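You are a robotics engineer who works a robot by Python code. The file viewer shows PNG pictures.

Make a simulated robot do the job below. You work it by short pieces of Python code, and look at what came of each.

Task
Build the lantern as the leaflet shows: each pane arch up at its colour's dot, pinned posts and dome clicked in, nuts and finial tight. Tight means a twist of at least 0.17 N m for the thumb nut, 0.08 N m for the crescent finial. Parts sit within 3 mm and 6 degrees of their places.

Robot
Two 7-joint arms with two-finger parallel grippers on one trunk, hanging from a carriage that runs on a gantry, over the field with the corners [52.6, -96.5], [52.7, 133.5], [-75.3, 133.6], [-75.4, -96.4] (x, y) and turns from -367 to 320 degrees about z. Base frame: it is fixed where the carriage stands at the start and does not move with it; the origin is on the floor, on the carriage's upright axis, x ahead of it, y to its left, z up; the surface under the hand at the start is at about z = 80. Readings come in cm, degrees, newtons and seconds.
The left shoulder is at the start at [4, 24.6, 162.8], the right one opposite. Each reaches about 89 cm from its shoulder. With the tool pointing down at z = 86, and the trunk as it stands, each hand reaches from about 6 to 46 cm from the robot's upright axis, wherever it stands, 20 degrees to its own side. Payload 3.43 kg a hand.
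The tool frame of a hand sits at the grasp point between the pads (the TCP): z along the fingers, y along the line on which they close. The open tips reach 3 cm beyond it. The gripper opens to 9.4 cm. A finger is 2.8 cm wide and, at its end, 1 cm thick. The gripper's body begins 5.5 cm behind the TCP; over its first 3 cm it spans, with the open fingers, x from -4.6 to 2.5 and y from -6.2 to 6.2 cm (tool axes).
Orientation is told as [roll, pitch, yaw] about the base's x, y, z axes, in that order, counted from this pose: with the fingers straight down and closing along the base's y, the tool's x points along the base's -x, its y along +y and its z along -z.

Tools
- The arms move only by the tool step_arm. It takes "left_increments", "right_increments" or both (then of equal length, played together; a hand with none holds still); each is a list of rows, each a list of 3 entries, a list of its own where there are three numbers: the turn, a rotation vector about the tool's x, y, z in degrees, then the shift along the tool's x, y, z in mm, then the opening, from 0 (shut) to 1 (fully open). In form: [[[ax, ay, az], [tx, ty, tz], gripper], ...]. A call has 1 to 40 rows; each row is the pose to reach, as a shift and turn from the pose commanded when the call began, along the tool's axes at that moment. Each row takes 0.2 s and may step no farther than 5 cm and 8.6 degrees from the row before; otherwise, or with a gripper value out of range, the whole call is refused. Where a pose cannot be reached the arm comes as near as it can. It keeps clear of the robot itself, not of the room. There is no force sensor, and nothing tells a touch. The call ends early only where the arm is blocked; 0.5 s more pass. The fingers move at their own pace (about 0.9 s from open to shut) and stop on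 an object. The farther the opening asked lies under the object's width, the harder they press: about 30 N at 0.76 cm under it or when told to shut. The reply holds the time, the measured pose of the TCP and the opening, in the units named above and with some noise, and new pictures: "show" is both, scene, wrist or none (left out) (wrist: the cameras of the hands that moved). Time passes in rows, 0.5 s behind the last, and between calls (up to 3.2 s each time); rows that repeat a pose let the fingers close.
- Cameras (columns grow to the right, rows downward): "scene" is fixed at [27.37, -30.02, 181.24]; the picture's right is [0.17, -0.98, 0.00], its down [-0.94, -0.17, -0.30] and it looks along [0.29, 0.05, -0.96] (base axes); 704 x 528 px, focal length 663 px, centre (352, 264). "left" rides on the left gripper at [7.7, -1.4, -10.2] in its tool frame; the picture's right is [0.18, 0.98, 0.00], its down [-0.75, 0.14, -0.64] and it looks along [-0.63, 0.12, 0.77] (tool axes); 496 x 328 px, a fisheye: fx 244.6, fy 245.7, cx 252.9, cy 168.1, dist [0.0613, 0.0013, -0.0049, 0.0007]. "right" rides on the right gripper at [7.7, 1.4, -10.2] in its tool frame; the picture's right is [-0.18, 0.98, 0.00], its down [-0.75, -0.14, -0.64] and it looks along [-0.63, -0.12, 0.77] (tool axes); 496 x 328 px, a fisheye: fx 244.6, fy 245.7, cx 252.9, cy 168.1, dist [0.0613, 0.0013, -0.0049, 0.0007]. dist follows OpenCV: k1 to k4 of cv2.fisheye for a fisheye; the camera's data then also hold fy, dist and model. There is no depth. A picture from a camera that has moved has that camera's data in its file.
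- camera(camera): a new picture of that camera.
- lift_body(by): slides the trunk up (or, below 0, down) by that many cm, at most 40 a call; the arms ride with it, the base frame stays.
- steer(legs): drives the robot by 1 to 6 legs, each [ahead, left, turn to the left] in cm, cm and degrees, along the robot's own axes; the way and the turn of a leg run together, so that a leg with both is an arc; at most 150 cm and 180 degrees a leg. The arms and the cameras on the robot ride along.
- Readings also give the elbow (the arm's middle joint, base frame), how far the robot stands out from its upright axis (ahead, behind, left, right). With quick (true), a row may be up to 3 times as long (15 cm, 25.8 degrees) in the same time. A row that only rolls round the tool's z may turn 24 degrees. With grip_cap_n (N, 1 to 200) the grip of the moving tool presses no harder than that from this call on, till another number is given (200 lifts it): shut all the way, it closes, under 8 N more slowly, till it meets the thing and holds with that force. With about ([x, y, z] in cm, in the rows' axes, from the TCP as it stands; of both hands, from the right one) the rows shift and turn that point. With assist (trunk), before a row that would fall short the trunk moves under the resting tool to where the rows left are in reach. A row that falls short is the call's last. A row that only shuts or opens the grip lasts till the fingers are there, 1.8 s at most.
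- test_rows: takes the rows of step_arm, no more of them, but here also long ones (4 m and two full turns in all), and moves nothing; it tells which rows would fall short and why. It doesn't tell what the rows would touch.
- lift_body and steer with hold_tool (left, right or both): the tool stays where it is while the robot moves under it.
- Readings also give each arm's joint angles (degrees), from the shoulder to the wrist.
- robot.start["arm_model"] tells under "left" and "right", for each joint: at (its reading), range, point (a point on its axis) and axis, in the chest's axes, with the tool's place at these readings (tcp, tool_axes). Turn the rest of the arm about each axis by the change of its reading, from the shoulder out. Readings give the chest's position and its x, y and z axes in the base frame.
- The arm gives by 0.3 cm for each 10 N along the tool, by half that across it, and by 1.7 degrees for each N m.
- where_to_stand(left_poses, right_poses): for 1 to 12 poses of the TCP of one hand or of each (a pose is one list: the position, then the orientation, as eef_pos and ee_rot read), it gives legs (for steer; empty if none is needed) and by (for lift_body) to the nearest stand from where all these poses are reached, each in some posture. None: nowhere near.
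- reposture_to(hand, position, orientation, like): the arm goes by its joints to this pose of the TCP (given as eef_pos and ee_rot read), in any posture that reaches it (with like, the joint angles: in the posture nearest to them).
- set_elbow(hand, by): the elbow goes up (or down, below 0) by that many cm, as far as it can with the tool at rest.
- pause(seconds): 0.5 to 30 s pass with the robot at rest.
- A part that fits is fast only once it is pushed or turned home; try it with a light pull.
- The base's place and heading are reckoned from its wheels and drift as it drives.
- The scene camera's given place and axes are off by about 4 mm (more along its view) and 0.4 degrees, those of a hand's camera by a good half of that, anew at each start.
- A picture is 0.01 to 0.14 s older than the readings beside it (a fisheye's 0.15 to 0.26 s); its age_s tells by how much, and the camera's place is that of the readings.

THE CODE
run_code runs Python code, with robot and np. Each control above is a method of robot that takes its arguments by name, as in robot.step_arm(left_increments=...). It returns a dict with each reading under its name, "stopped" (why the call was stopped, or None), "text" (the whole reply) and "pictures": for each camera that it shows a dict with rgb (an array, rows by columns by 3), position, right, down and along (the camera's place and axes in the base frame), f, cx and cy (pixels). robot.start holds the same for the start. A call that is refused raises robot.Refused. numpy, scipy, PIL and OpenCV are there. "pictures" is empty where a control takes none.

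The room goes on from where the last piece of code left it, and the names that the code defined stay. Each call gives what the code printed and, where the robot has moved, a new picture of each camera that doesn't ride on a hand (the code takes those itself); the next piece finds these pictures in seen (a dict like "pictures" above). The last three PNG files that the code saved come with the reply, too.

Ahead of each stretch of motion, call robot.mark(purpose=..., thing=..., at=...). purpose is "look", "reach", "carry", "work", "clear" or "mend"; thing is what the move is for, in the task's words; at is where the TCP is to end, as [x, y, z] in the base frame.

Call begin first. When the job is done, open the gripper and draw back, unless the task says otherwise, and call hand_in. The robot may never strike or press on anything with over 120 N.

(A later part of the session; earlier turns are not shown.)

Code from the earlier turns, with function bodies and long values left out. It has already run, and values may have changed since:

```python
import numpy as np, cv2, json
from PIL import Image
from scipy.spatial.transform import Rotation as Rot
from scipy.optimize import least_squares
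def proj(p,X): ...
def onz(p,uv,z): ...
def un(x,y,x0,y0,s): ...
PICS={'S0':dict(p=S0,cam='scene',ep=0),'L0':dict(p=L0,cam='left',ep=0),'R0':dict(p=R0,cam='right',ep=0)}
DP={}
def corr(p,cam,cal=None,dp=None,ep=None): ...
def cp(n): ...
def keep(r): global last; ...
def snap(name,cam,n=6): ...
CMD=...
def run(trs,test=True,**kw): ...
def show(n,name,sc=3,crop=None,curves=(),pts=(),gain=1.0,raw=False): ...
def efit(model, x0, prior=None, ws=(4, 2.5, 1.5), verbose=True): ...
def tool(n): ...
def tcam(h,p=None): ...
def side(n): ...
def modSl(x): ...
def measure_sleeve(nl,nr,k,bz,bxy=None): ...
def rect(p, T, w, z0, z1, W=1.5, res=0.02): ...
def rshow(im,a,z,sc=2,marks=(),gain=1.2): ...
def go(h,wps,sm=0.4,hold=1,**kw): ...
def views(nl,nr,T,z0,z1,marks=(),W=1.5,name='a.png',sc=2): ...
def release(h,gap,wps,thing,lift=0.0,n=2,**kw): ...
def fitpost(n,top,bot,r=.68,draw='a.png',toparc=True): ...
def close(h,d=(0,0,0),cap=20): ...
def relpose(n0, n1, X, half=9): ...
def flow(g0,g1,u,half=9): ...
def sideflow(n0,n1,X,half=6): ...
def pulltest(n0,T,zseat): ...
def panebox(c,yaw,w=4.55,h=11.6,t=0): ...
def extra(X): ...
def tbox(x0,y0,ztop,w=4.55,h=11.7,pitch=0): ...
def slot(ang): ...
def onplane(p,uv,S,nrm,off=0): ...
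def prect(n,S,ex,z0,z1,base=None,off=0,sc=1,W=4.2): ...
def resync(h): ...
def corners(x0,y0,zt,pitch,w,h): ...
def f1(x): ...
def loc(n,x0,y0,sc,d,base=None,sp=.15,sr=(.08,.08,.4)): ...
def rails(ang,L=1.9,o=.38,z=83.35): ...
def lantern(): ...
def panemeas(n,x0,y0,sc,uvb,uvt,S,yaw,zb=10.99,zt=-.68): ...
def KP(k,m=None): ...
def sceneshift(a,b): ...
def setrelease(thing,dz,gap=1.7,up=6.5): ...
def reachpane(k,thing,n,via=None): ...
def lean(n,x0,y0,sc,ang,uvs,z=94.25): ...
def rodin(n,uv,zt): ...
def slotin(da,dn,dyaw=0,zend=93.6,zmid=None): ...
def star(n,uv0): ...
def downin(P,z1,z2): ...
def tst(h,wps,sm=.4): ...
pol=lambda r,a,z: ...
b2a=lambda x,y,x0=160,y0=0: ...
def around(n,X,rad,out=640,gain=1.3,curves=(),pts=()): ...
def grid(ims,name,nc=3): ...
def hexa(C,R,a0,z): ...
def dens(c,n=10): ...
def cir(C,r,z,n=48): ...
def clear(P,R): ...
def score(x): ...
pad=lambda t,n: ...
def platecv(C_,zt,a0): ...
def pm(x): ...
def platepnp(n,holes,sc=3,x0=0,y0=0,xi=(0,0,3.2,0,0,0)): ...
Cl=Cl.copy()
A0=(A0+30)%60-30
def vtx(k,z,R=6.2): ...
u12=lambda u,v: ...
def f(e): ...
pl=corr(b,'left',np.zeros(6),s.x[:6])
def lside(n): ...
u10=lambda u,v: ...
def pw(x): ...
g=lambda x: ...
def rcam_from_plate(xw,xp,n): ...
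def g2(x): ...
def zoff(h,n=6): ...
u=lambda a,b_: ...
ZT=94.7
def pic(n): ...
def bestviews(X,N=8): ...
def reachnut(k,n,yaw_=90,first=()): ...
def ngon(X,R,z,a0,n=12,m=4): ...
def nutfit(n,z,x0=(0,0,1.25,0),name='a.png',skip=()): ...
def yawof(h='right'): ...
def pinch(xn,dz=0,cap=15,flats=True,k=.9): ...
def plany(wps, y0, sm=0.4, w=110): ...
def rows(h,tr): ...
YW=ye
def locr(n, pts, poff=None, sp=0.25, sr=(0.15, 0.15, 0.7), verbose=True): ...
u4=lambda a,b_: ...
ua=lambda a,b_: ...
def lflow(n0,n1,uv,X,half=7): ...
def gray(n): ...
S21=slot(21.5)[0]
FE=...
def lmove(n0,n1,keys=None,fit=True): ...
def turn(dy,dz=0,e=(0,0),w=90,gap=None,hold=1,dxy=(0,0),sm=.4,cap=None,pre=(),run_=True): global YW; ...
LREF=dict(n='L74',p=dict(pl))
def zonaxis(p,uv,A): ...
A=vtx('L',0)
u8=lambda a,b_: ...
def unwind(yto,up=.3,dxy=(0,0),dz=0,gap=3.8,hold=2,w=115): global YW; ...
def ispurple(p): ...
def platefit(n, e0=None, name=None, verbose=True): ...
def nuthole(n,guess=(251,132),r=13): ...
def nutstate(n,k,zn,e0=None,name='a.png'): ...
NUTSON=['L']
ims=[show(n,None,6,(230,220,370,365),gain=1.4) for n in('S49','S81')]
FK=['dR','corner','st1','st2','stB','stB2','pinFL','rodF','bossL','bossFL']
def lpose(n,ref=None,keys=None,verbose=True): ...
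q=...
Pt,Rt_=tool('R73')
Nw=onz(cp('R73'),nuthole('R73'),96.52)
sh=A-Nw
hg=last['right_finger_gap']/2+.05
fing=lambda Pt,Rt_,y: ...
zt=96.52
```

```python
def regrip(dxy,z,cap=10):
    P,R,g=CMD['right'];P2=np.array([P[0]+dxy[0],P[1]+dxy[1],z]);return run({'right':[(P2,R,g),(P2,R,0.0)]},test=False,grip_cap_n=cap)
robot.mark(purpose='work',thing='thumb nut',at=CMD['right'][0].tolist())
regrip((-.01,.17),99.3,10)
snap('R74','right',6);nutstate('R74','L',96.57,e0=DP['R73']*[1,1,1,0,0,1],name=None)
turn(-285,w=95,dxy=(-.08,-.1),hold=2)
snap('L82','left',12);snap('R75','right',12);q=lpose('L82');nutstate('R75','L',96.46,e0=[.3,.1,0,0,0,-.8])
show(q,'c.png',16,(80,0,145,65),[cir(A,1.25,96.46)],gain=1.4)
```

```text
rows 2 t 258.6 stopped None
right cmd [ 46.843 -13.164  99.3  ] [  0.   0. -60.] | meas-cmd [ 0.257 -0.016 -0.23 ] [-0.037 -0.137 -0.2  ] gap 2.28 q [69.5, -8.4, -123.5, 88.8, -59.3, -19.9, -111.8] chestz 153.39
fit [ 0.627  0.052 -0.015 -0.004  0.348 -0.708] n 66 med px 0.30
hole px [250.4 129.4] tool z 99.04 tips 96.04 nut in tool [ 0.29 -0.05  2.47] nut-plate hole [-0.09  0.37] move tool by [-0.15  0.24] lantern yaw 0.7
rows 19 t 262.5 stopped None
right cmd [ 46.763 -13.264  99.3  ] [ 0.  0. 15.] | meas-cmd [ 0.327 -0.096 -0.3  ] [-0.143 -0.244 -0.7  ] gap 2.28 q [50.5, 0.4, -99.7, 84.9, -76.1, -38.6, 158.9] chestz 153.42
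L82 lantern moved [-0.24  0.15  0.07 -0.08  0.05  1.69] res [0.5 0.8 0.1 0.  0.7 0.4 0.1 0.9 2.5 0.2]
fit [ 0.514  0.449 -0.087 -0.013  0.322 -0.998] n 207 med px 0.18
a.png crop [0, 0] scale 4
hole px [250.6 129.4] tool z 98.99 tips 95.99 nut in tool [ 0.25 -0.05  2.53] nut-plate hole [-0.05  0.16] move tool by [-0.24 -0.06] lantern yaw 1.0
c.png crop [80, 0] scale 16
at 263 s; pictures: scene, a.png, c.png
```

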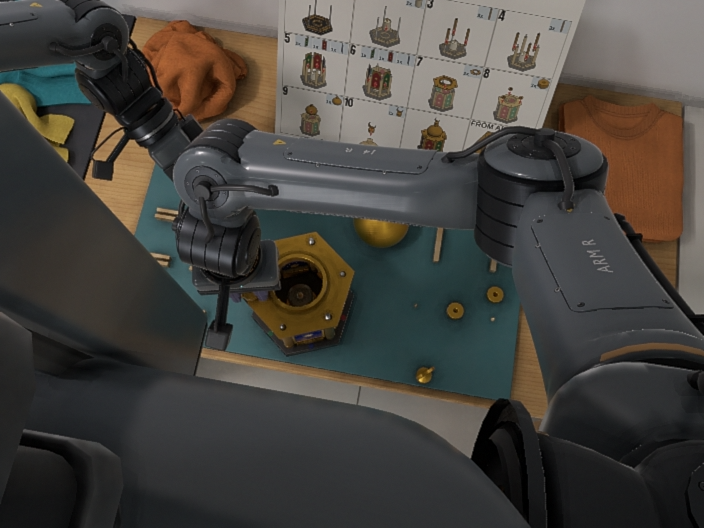

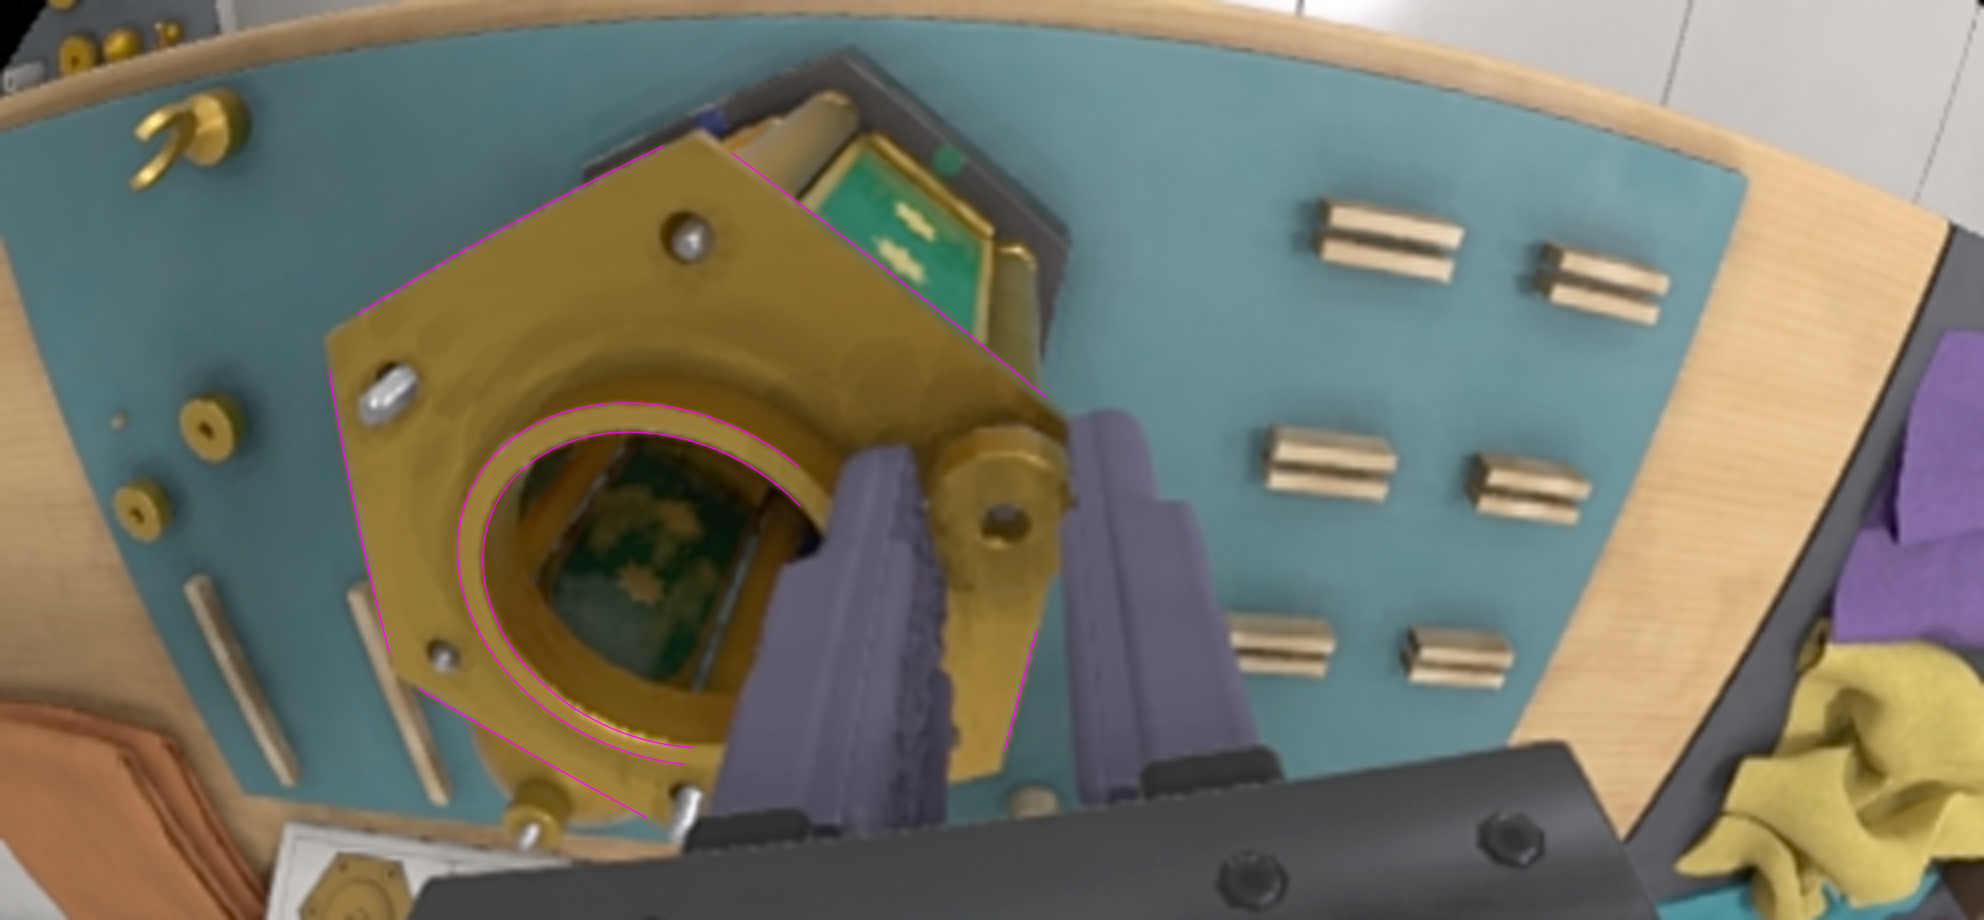

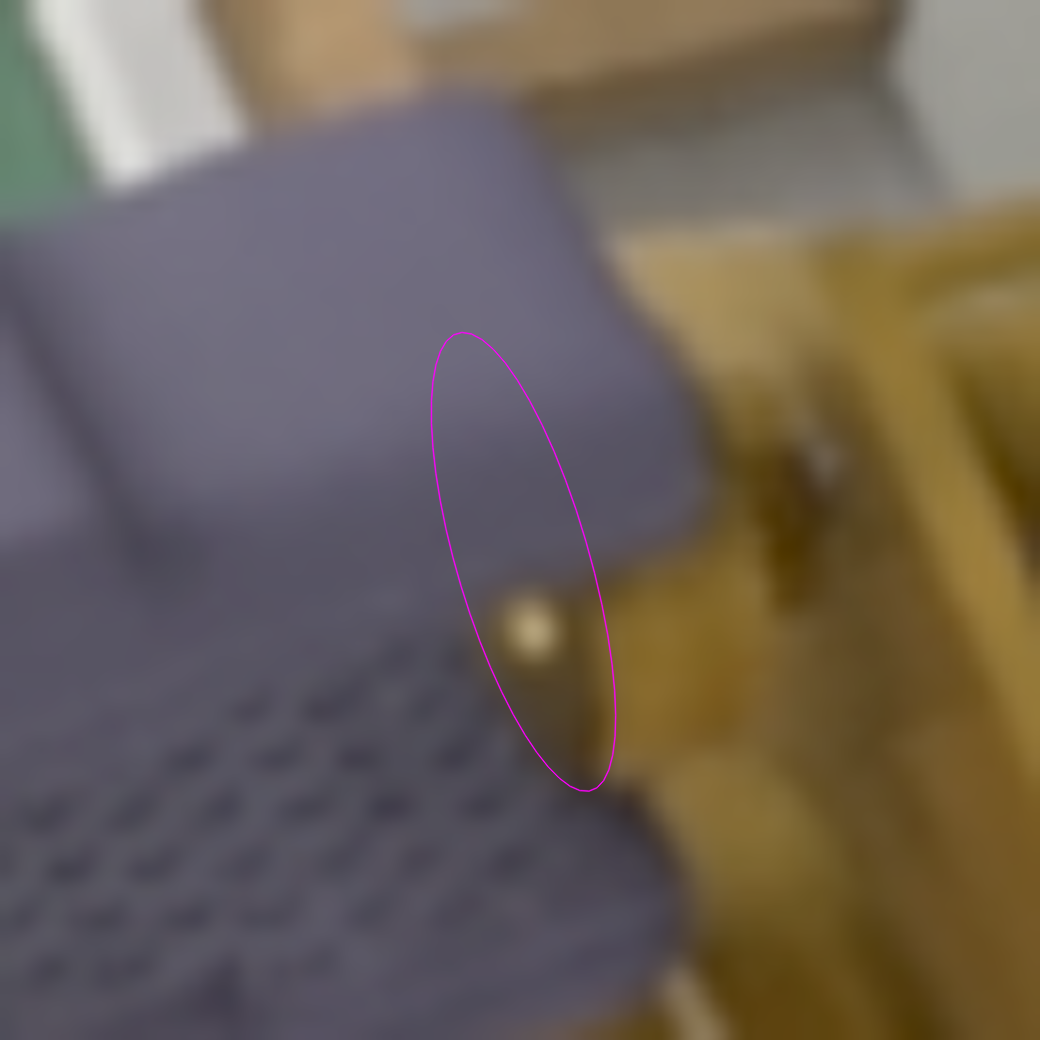

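```python
def unwind(yto,up=.15,dxy=(0,0),dz=0,gap=3.5,hold=2,w=118):
    global YW
    P,R,g=CMD['right'];P1=P+[0,0,up];pre=[(P+[0,0,up*.5],R,gap),(P1,R,gap),(P1,R,gap)]
    old=CMD['right'];CMD['right']=list(pre[-1]);tr=turn(yto-YW,dz=dz,w=w,hold=hold,pre=pre,dxy=dxy,run_=False);CMD['right']=old
    r=run({'right':tr},quick=True);YW=yto;return r
unwind(345,dxy=(0,.12),dz=-.1)
snap('L83','left',12);snap('R76','right',12);q=lpose('L83');d_,zt_=nutstate('R76','L',96.48,e0=[.45,.2,0,0,0,-.8])
ims=[show(lpose(n,verbose=False),None,16,(105,5,150,55),[(cir(A,.7,zb),3),(cir(A,.39,ZT),2)],gain=1.5) for n,zb in(('L78',95.25),('L83',95.0))];Image.fromarray(np.hstack(ims)).save('c.png')
```

```text
rows 21 t 267.3 stopped None
right cmd [ 46.763 -13.144  99.35 ] [  0.   0. -15.] | meas-cmd [ 0.337  0.004 -0.35 ] [ 0.044 -0.219 -0.3  ] gap 3.47 q [71.5, -10.0, -126.5, 89.2, -56.5, -18.0, -154.8] chestz 153.58
L83 lantern moved [-0.22  0.15  0.07 -0.05  0.11  1.92] res [0.5 1.  0.1 0.1 0.6 0.3 0.1 1.  2.8 0.2]
fit [ 0.67   0.215 -0.186  0.044  0.108 -1.358] n 167 med px 0.18
a.png crop [0, 0] scale 4
hole px [249.9 129.4] tool z 99.03 tips 96.03 nut in tool [ 0.24 -0.09  2.55] nut-plate hole [-0.04  0.22] move tool by [-0.25  0.02] lantern yaw 1.4
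at 267 s; pictures: scene, a.png, c.png
```

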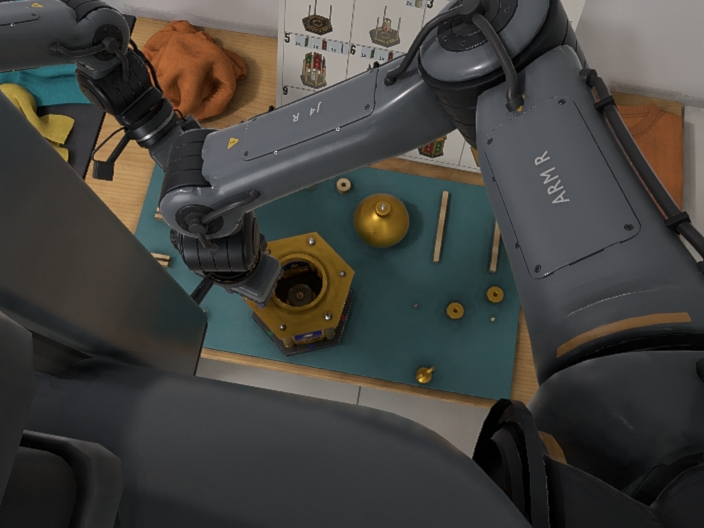

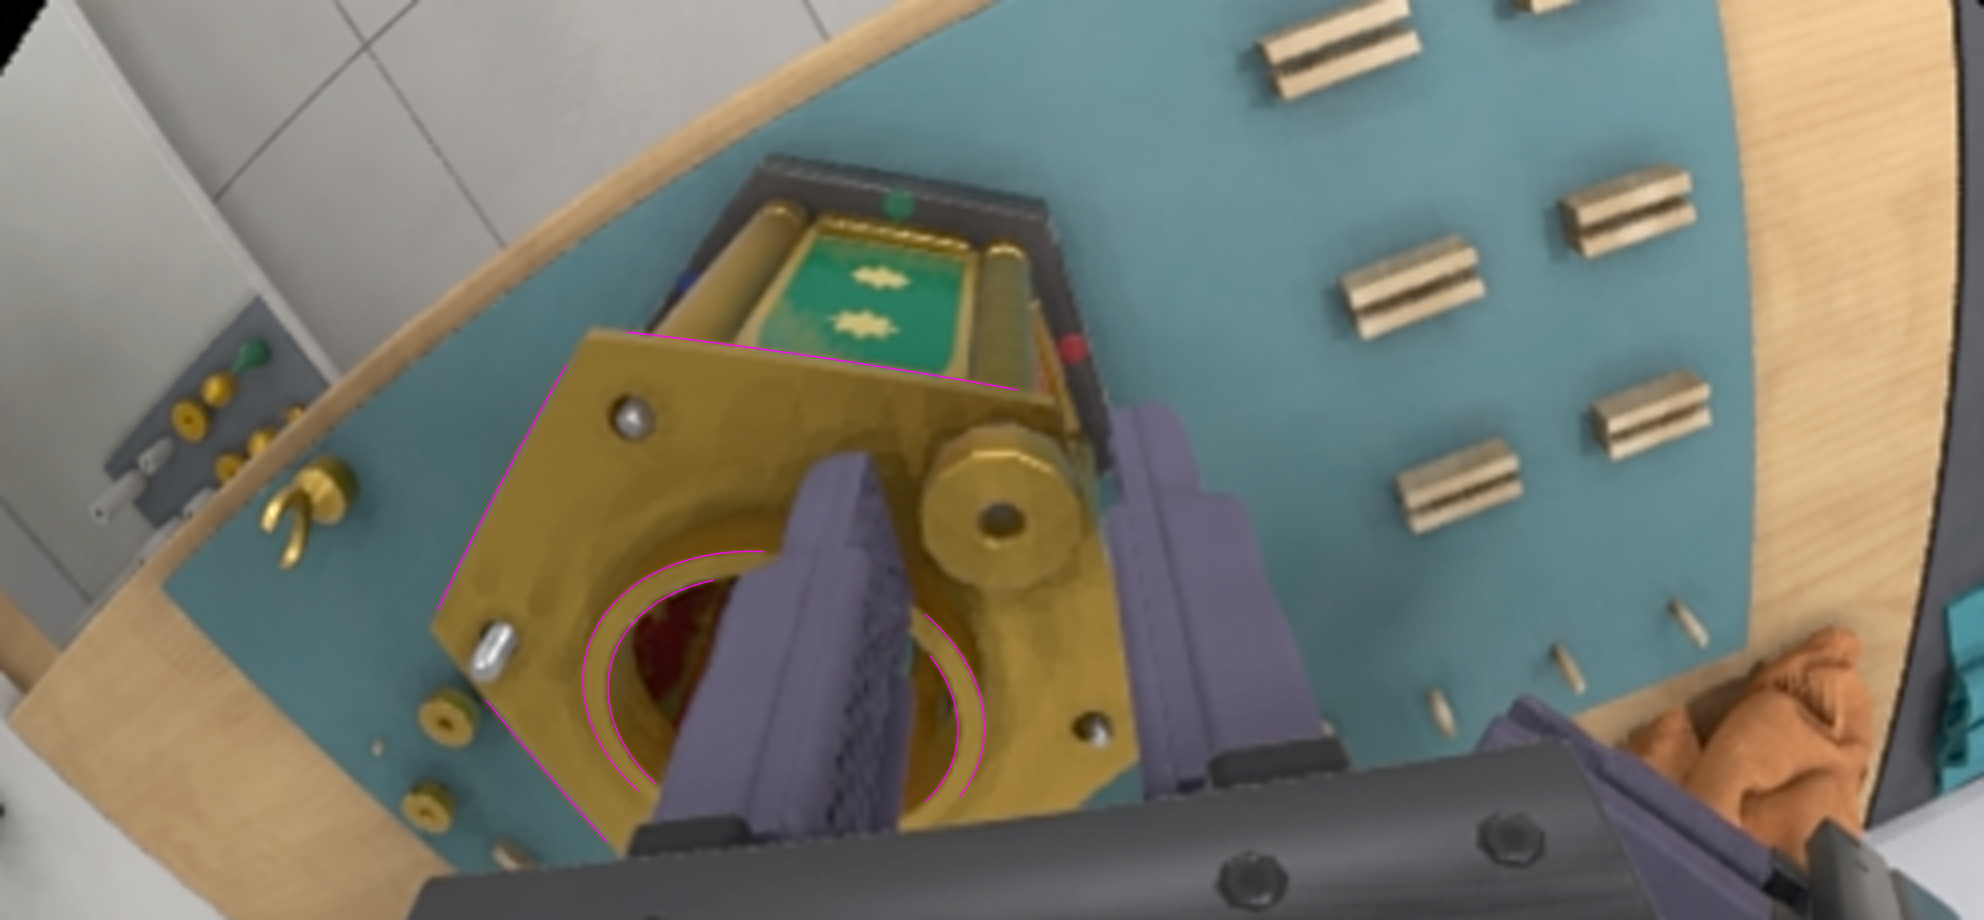

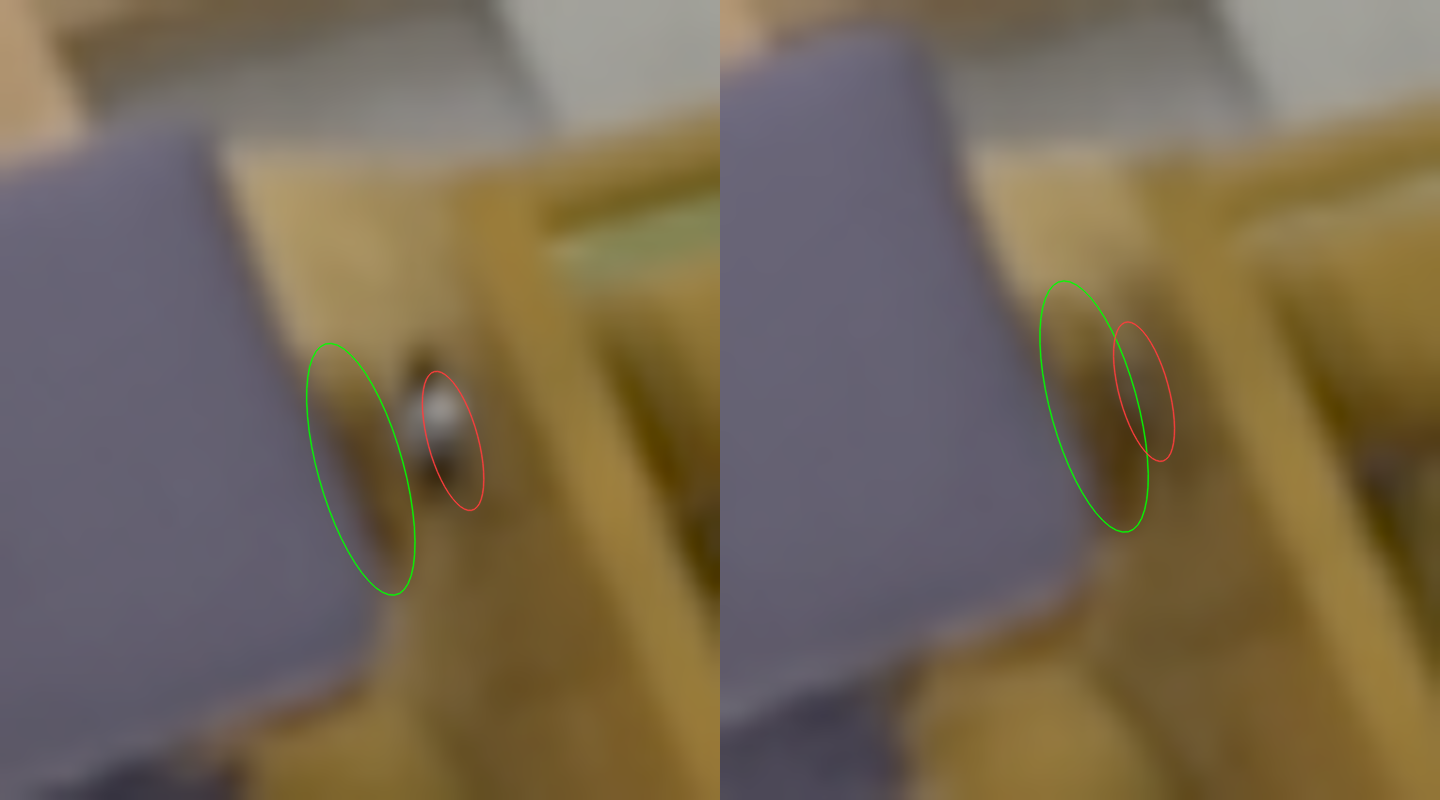

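```python
def look(i,k,zn,e0,lcrop=(80,0,145,65),sc=16,name=True):
    snap('L%d'%i,'left',12);snap('R%d'%(i-7),'right',12);q=lpose('L%d'%i);d_,zt_=nutstate('R%d'%(i-7),k,zn-.1,e0=e0,name=None)
    A=vtx(k,0);a=show(tcam('right',PICS['R%d'%(i-7)]['p']),None,10,(200,70,304,174),gain=1.4)
    b_=show(q,None,sc,lcrop,[cir(A,1.25,zn),(cir(A,.4,zn),1),(cir(A,.7,zn-1.45),3)],gain=1.4);h=min(a.shape[0],b_.shape[0]);Image.fromarray(np.hstack([a[:h],b_[:h]])).save('a.png');return d_,zt_,q
regrip((-.13,0),99.35,10)
turn(-300,w=100,dxy=(.03,-.1),hold=2)
d_,zt_,q=look(84,'L',96.38,[.5,.4,0,0,0,-1.2])
```

```text
rows 2 t 269.0 stopped None
right cmd [ 46.633 -13.144  99.35 ] [  0.   0. -15.] | meas-cmd [ 0.347  0.004 -0.22 ] [ 0.044 -0.219 -0.4  ] gap 2.42 q [71.5, -10.0, -126.5, 89.3, -56.5, -18.1, -154.6] chestz 153.59
rows 19 t 273.1 stopped None
right cmd [ 46.663 -13.244  99.35 ] [ 0.  0. 45.] | meas-cmd [ 0.087 -0.216 -0.16 ] [-0.354 -0.07  -0.099] gap 2.28 q [52.8, -0.4, -102.7, 85.3, -74.6, -36.2, 130.4] chestz 153.44
L84 lantern moved [-0.28  0.21  0.05 -0.09  0.08  2.42] res [0.4 1.5 0.1 0.  0.7 0.3 0.1 1.5 0.7 0.2]
fit [ 0.299  0.461 -0.118 -0.072 -0.096 -1.619] n 247 med px 0.24
hole px [251.1 129.6] tool z 99.01 tips 96.01 nut in tool [ 0.1  -0.05  2.73] nut-plate hole [-0.04  0.09] move tool by [-0.08 -0.07] lantern yaw 1.6
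at 273 s; pictures: scene
```

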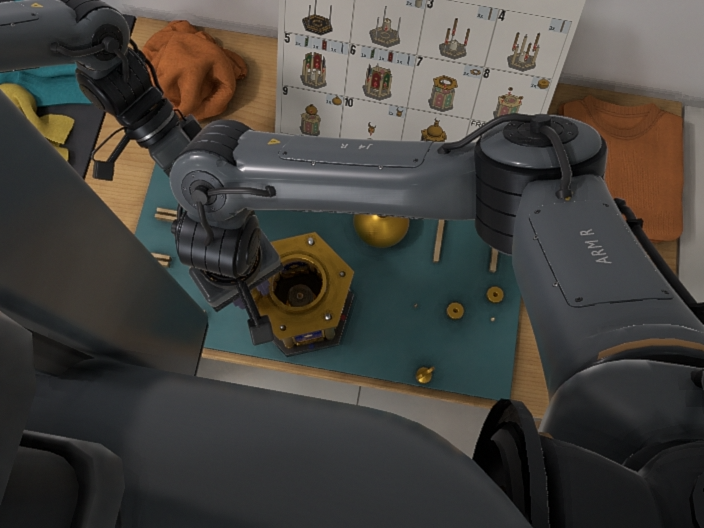

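```python
def lookshow(i,k,zn,q,lcrop=(80,0,145,65),sc=14):
    A=vtx(k,0);a=show(tcam('right',PICS['R%d'%(i-7)]['p']),None,9,(200,70,302,172),gain=1.4)
    b_=show(q,None,sc,lcrop,[cir(A,1.25,zn),(cir(A,.4,zn),1),(cir(A,.7,zn-1.45),3)],gain=1.4);h=min(a.shape[0],b_.shape[0]);Image.fromarray(np.hstack([a[:h],b_[:h]])).save('a.png')
def look(i,k,zn,e0,lcrop=(80,0,145,65),sc=14):
    snap('L%d'%i,'left',12);snap('R%d'%(i-7),'right',12);q=lpose('L%d'%i);d_,zt_=nutstate('R%d'%(i-7),k,zn-.1,e0=e0,name=None);lookshow(i,k,zn,q,lcrop,sc);return d_,zt_,q
lookshow(84,'L',96.38,q)
```

```text
at 273 s; pictures: a.png
```

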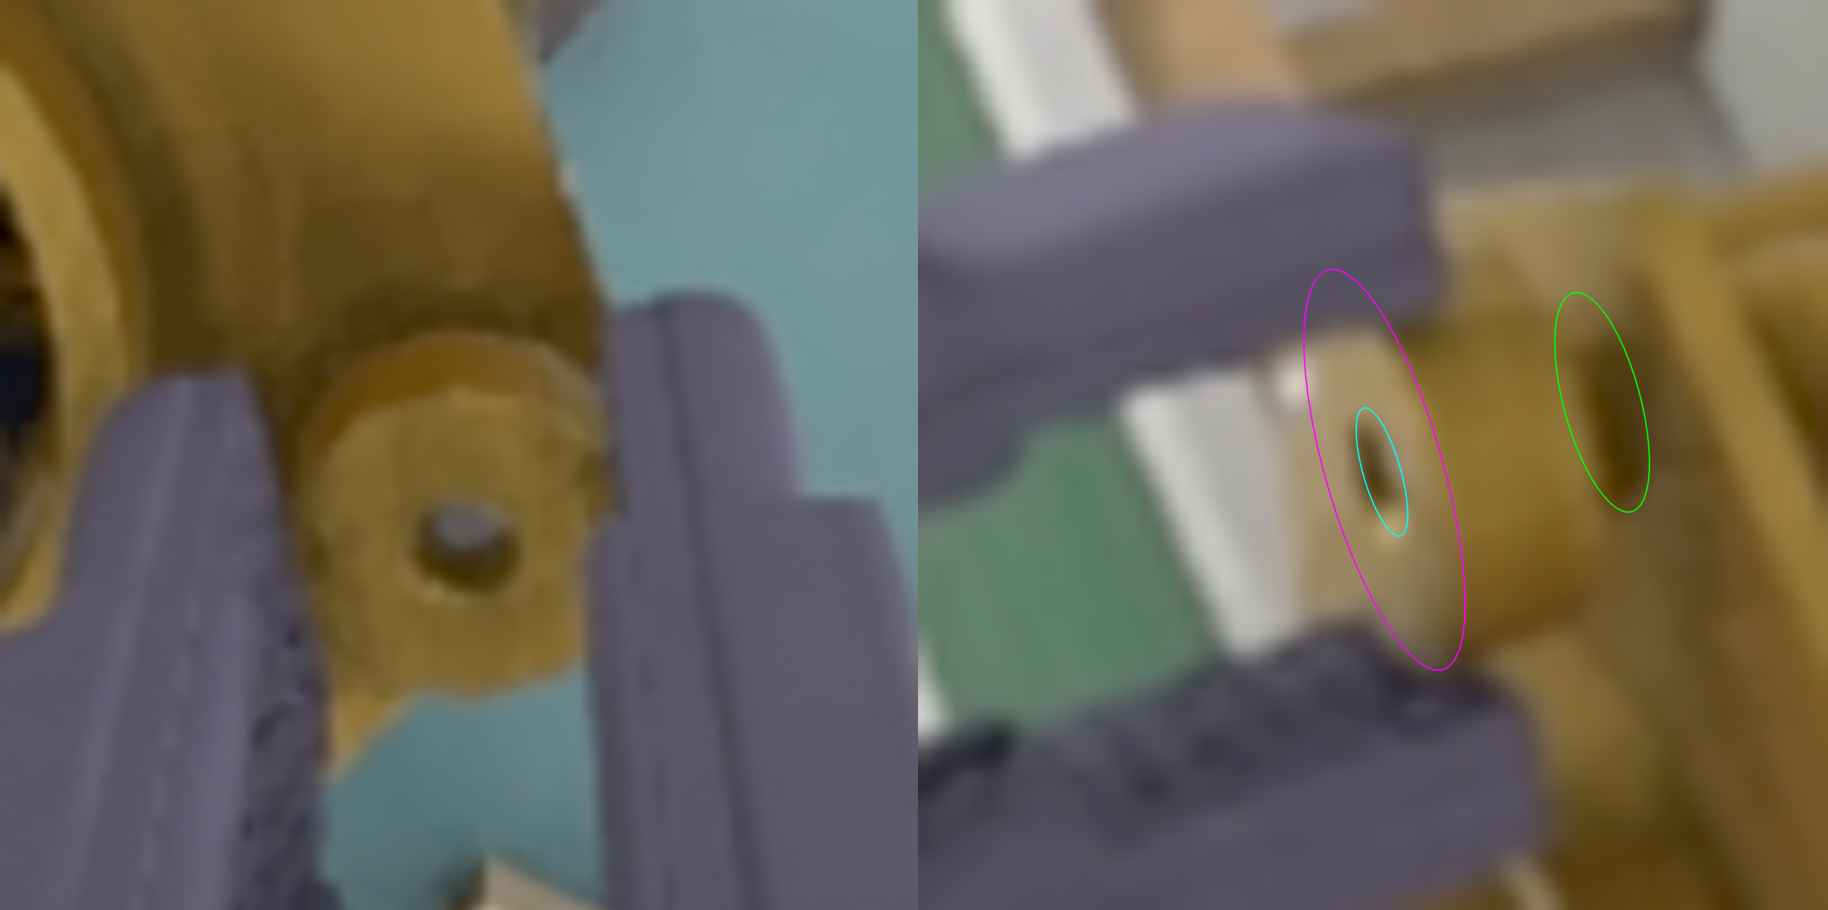

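```python
unwind(360,dxy=(0,.1),dz=-.15,hold=1)
d_,zt_,q=look(85,'L',96.41,[.6,.25,0,0,0,-1.7])
```

```text
rows 20 t 277.7 stopped None
right cmd [ 46.663 -13.144  99.35 ] [ 0.  0. -0.] | meas-cmd [ 0.327  0.004 -0.25 ] [ 0.1  0.1 -0. ] gap 3.49 q [74.8, -12.4, -130.6, 90.0, -52.6, -14.6, -167.0] chestz 153.48
L85 lantern moved [-0.25  0.22  0.09 -0.03  0.11  2.48] res [0.5 1.4 0.1 0.1 0.8 0.3 0.  1.1 1.2 0.5]
fit [ 0.618  0.822 -0.071  0.154 -0.271 -4.567] n 193 med px 0.15
hole px [249.4 128.6] tool z 99.08 tips 96.08 nut in tool [ 0.17 -0.15  2.77] nut-plate hole [-0.01  0.17] move tool by [-0.18 -0.09] lantern yaw 4.6
at 278 s; pictures: scene, a.png
```

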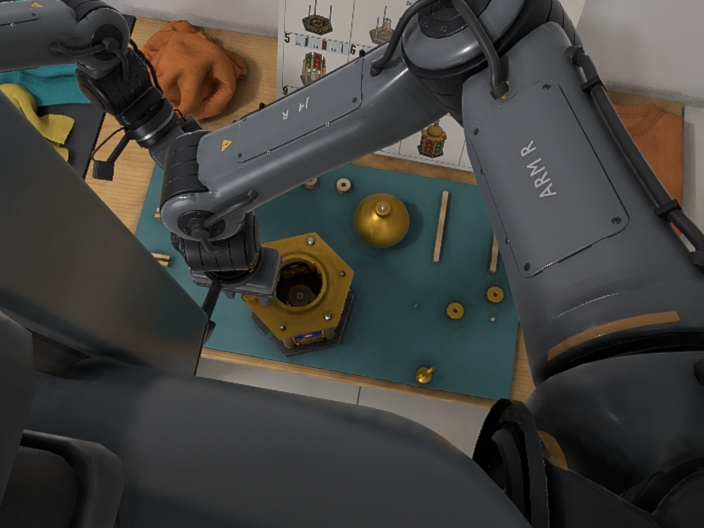

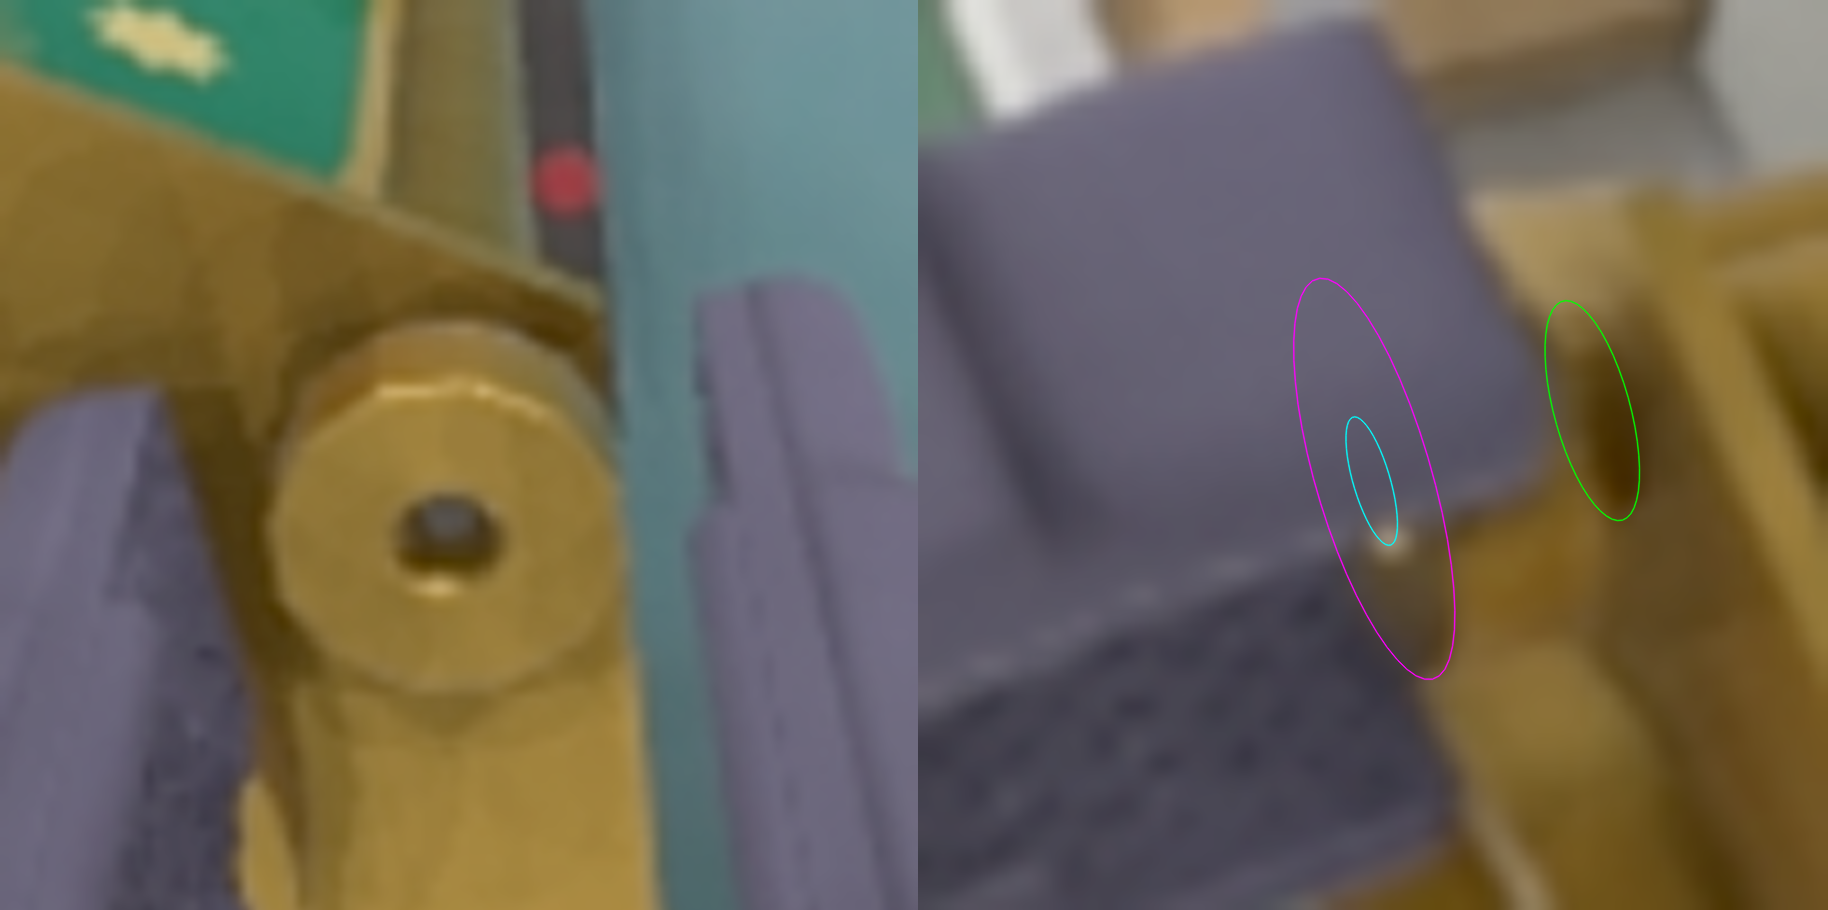

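```python
regrip((-.14,-.08),99.3,5)
turn(-315,w=100,dxy=(.12,0),hold=2)
d_,zt_,q=look(86,'L',96.3,[.4,.45,0,0,0,-1.9])
```

```text
rows 2 t 279.8 stopped None
right cmd [ 46.523 -13.224  99.3  ] [ 0.  0. -0.] | meas-cmd [ 0.337 -0.036 -0.24 ] [0.  0.1 0. ] gap 2.25 q [74.6, -12.6, -130.7, 89.9, -52.6, -14.7, -166.9] chestz 153.48
rows 20 t 283.9 stopped None
right cmd [ 46.643 -13.224  99.3  ] [ 0.  0. 45.] | meas-cmd [ 0.167 -0.086 -0.31 ] [-0.495  0.071 -0.099] gap 2.26 q [53.9, -0.9, -104.4, 85.2, -73.3, -34.8, 130.8] chestz 153.51
L86 lantern moved [-0.3   0.24  0.06 -0.08  0.08  2.61] res [0.7 1.5 0.1 0.1 0.7 0.3 0.1 1.3 0.5 0.3]
fit [ 0.325  0.394 -0.157 -0.063 -0.133 -1.83 ] n 248 med px 0.22
hole px [251.1 129.6] tool z 98.90 tips 95.90 nut in tool [ 0.12 -0.04  2.7 ] nut-plate hole [-0.05  0.08] move tool by [-0.09 -0.08] lantern yaw 1.8
at 284 s; pictures: scene, a.png
```

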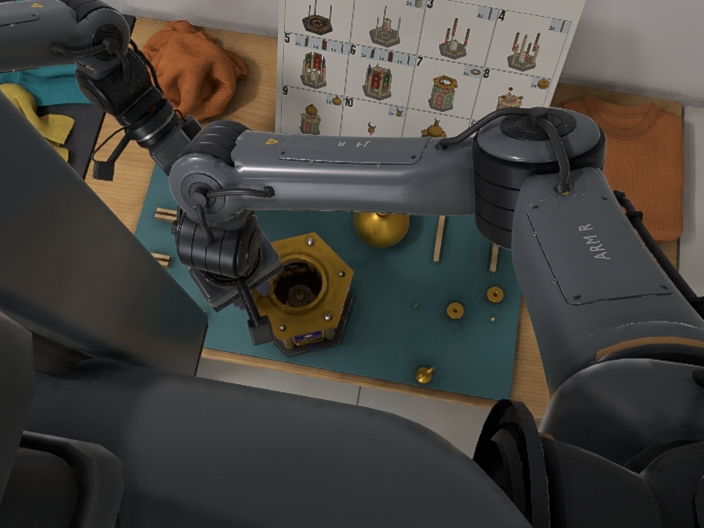

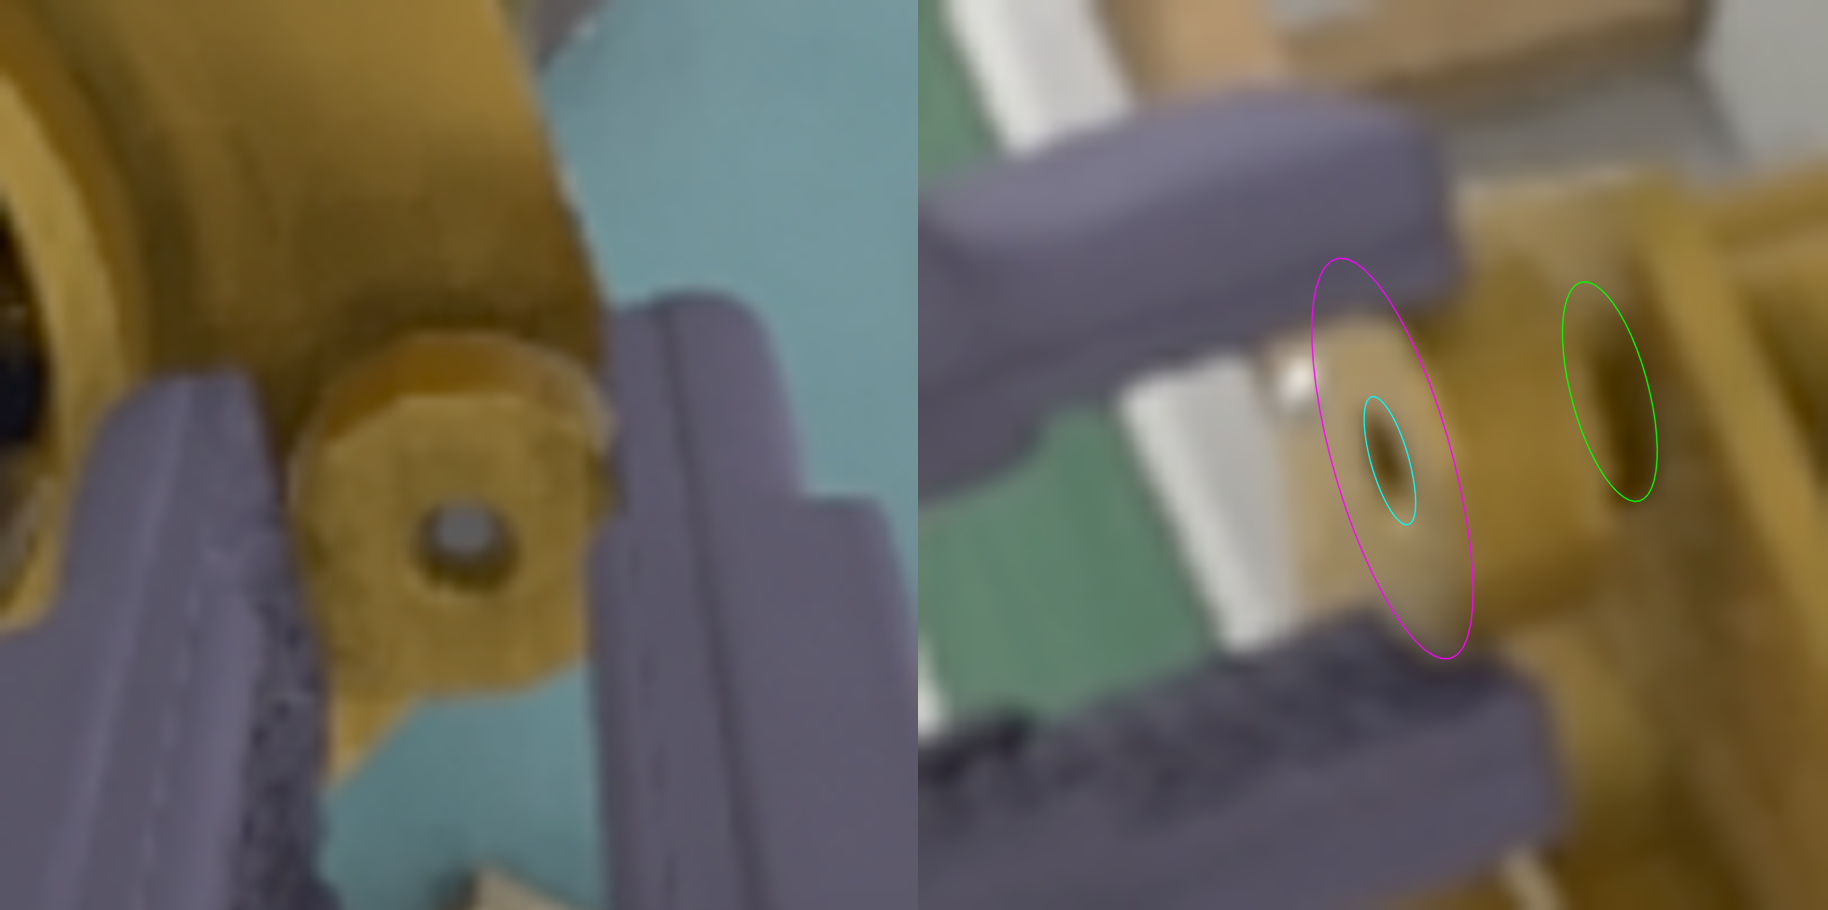

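```python
def unwind(yto,up=.15,dxy=(0,0),dz=0,gap=3.5,hold=2,w=118,npre=4):
    global YW
    P,R,g=CMD['right'];P1=P+[0,0,up];pre=[(P+[0,0,up*min(1,i/(npre-1))],R,gap) for i in range(npre)]
    old=CMD['right'];CMD['right']=list(pre[-1]);tr=turn(yto-YW,dz=dz,w=w,hold=hold,pre=pre,dxy=dxy,run_=False);CMD['right']=old
    r=run({'right':tr},quick=True);YW=yto;return r
unwind(345,up=.15,dxy=(-.14,.02),dz=-.05,hold=2)
d_,zt_,q=look(87,'L',96.32,[.6,.4,0,0,0,-2.])
```

```text
rows 21 t 288.7 stopped None
right cmd [ 46.503 -13.204  99.4  ] [  0.   0. -15.] | meas-cmd [ 0.217 -0.056 -0.27 ] [-0.026 -0.097  0.1  ] gap 3.49 q [72.9, -11.2, -128.5, 89.9, -55.0, -16.9, -153.2] chestz 153.54
L87 lantern moved [-0.31  0.24  0.08 -0.09  0.06  2.8 ] res [0.7 1.4 0.1 0.1 0.6 0.3 0.1 1.5 0.4 0.2]
fit [ 0.861  0.232 -0.102 -0.008  0.053 -2.452] n 163 med px 0.17
hole px [252.9 128.6] tool z 99.03 tips 96.03 nut in tool [0.11 0.06 2.81] nut-plate hole [-0.02  0.17] move tool by [-0.07  0.14] lantern yaw 2.5
at 289 s; pictures: scene, a.png
```

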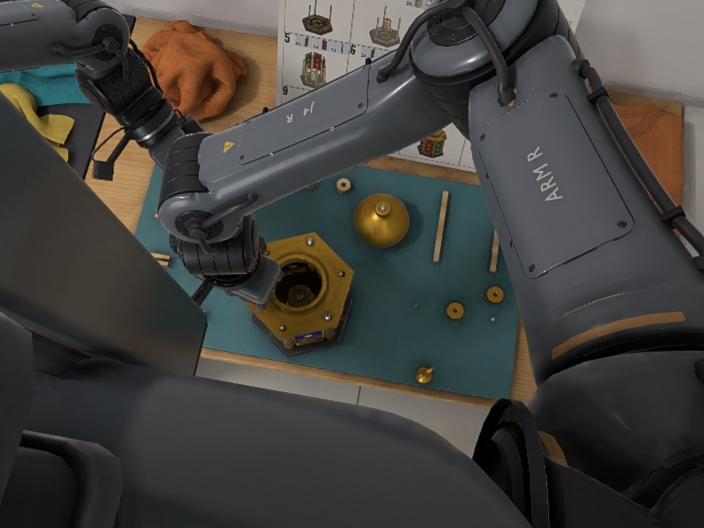

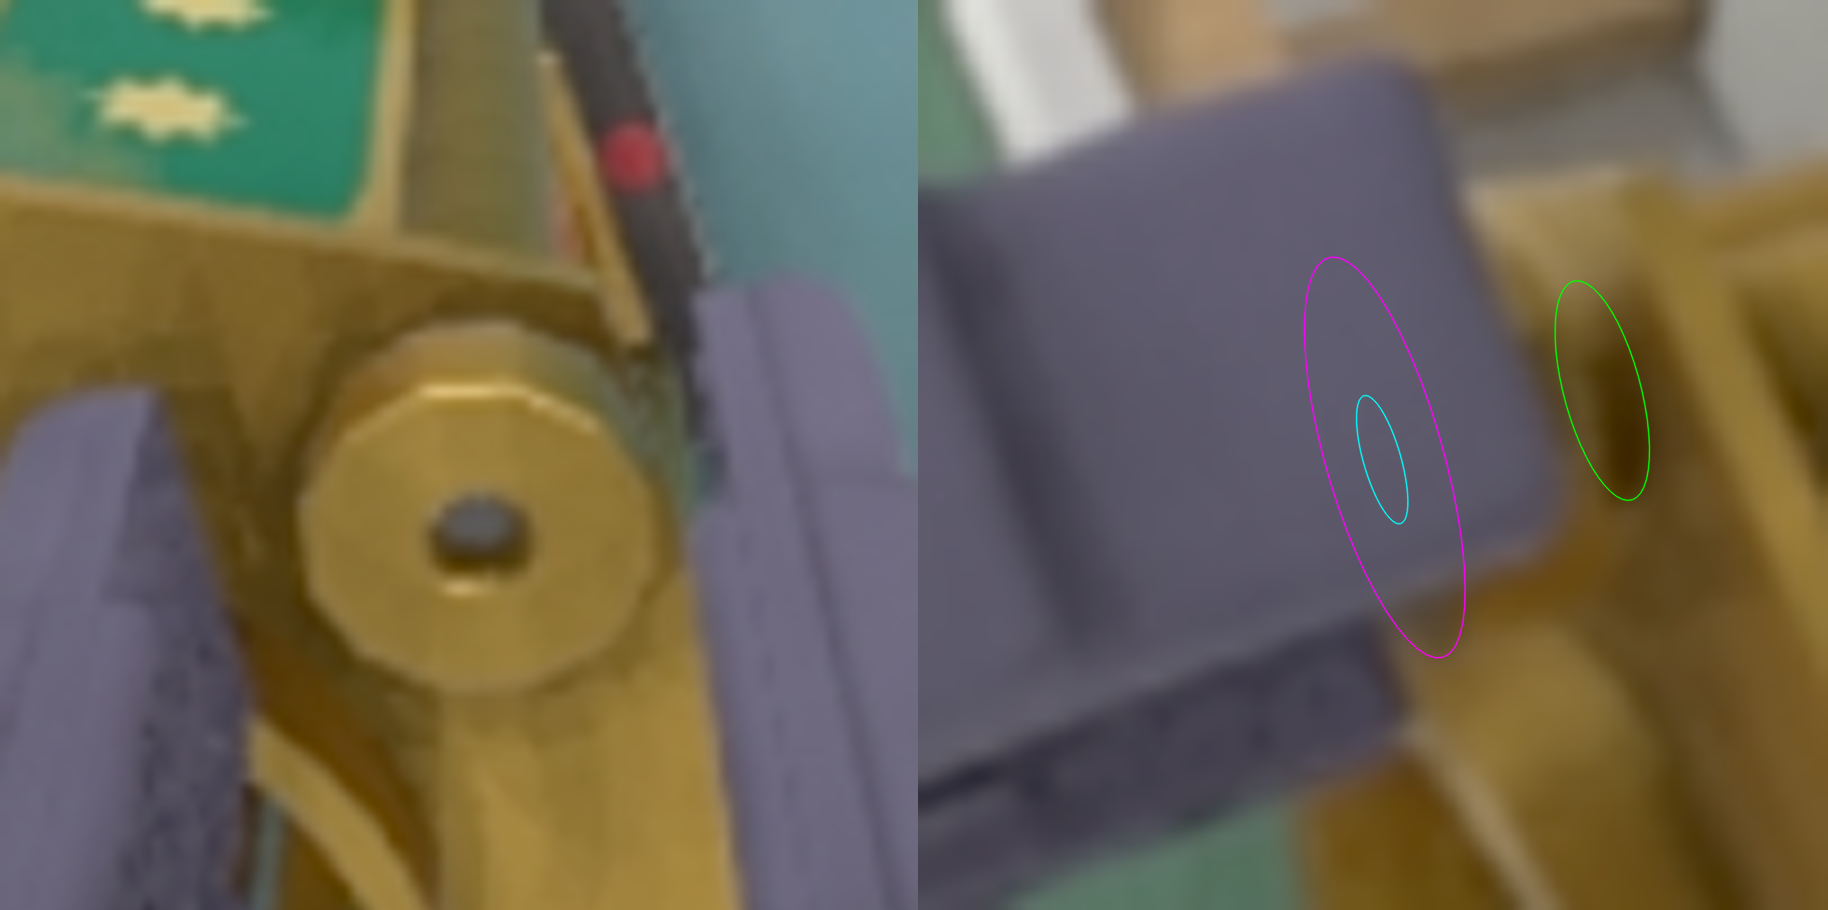

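```python
regrip((-.03,.11),99.33,5)
turn(-195,w=100,dxy=(.08,-.04),hold=2)
d_,zt_,q=look(88,'L',96.25,[.5,.3,0,0,0,-2.3])
```

```text
rows 2 t 290.4 stopped None
right cmd [ 46.473 -13.094  99.33 ] [  0.   0. -15.] | meas-cmd [ 0.177 -0.056 -0.2  ] [-0.052 -0.193  0.   ] gap 2.45 q [72.8, -11.3, -128.4, 89.9, -55.0, -17.0, -153.0] chestz 153.54
rows 14 t 293.3 stopped None
right cmd [ 46.553 -13.134  99.33 ] [  0.   0. 150.] | meas-cmd [ 0.267  0.054 -0.15 ] [-0.173  0.1   -0.3  ] gap 2.28 q [54.3, -1.1, -104.7, 85.4, -73.2, -34.4, 26.5] chestz 153.48
L88 lantern moved [-0.26  0.23  0.11 -0.06  0.08  2.79] res [0.7 1.4 0.1 0.1 0.7 0.2 0.1 0.9 0.6 0.2]
fit [ 0.32   0.115 -0.1   -0.287  0.568 -1.793] n 164 med px 0.25
hole px [250.4 125.9] tool z 98.99 tips 95.99 nut in tool [ 0.32 -0.05  2.83] nut-plate hole [0.09 0.16] move tool by [ 0.27 -0.16] lantern yaw 1.8
at 293 s; pictures: scene, a.png
```

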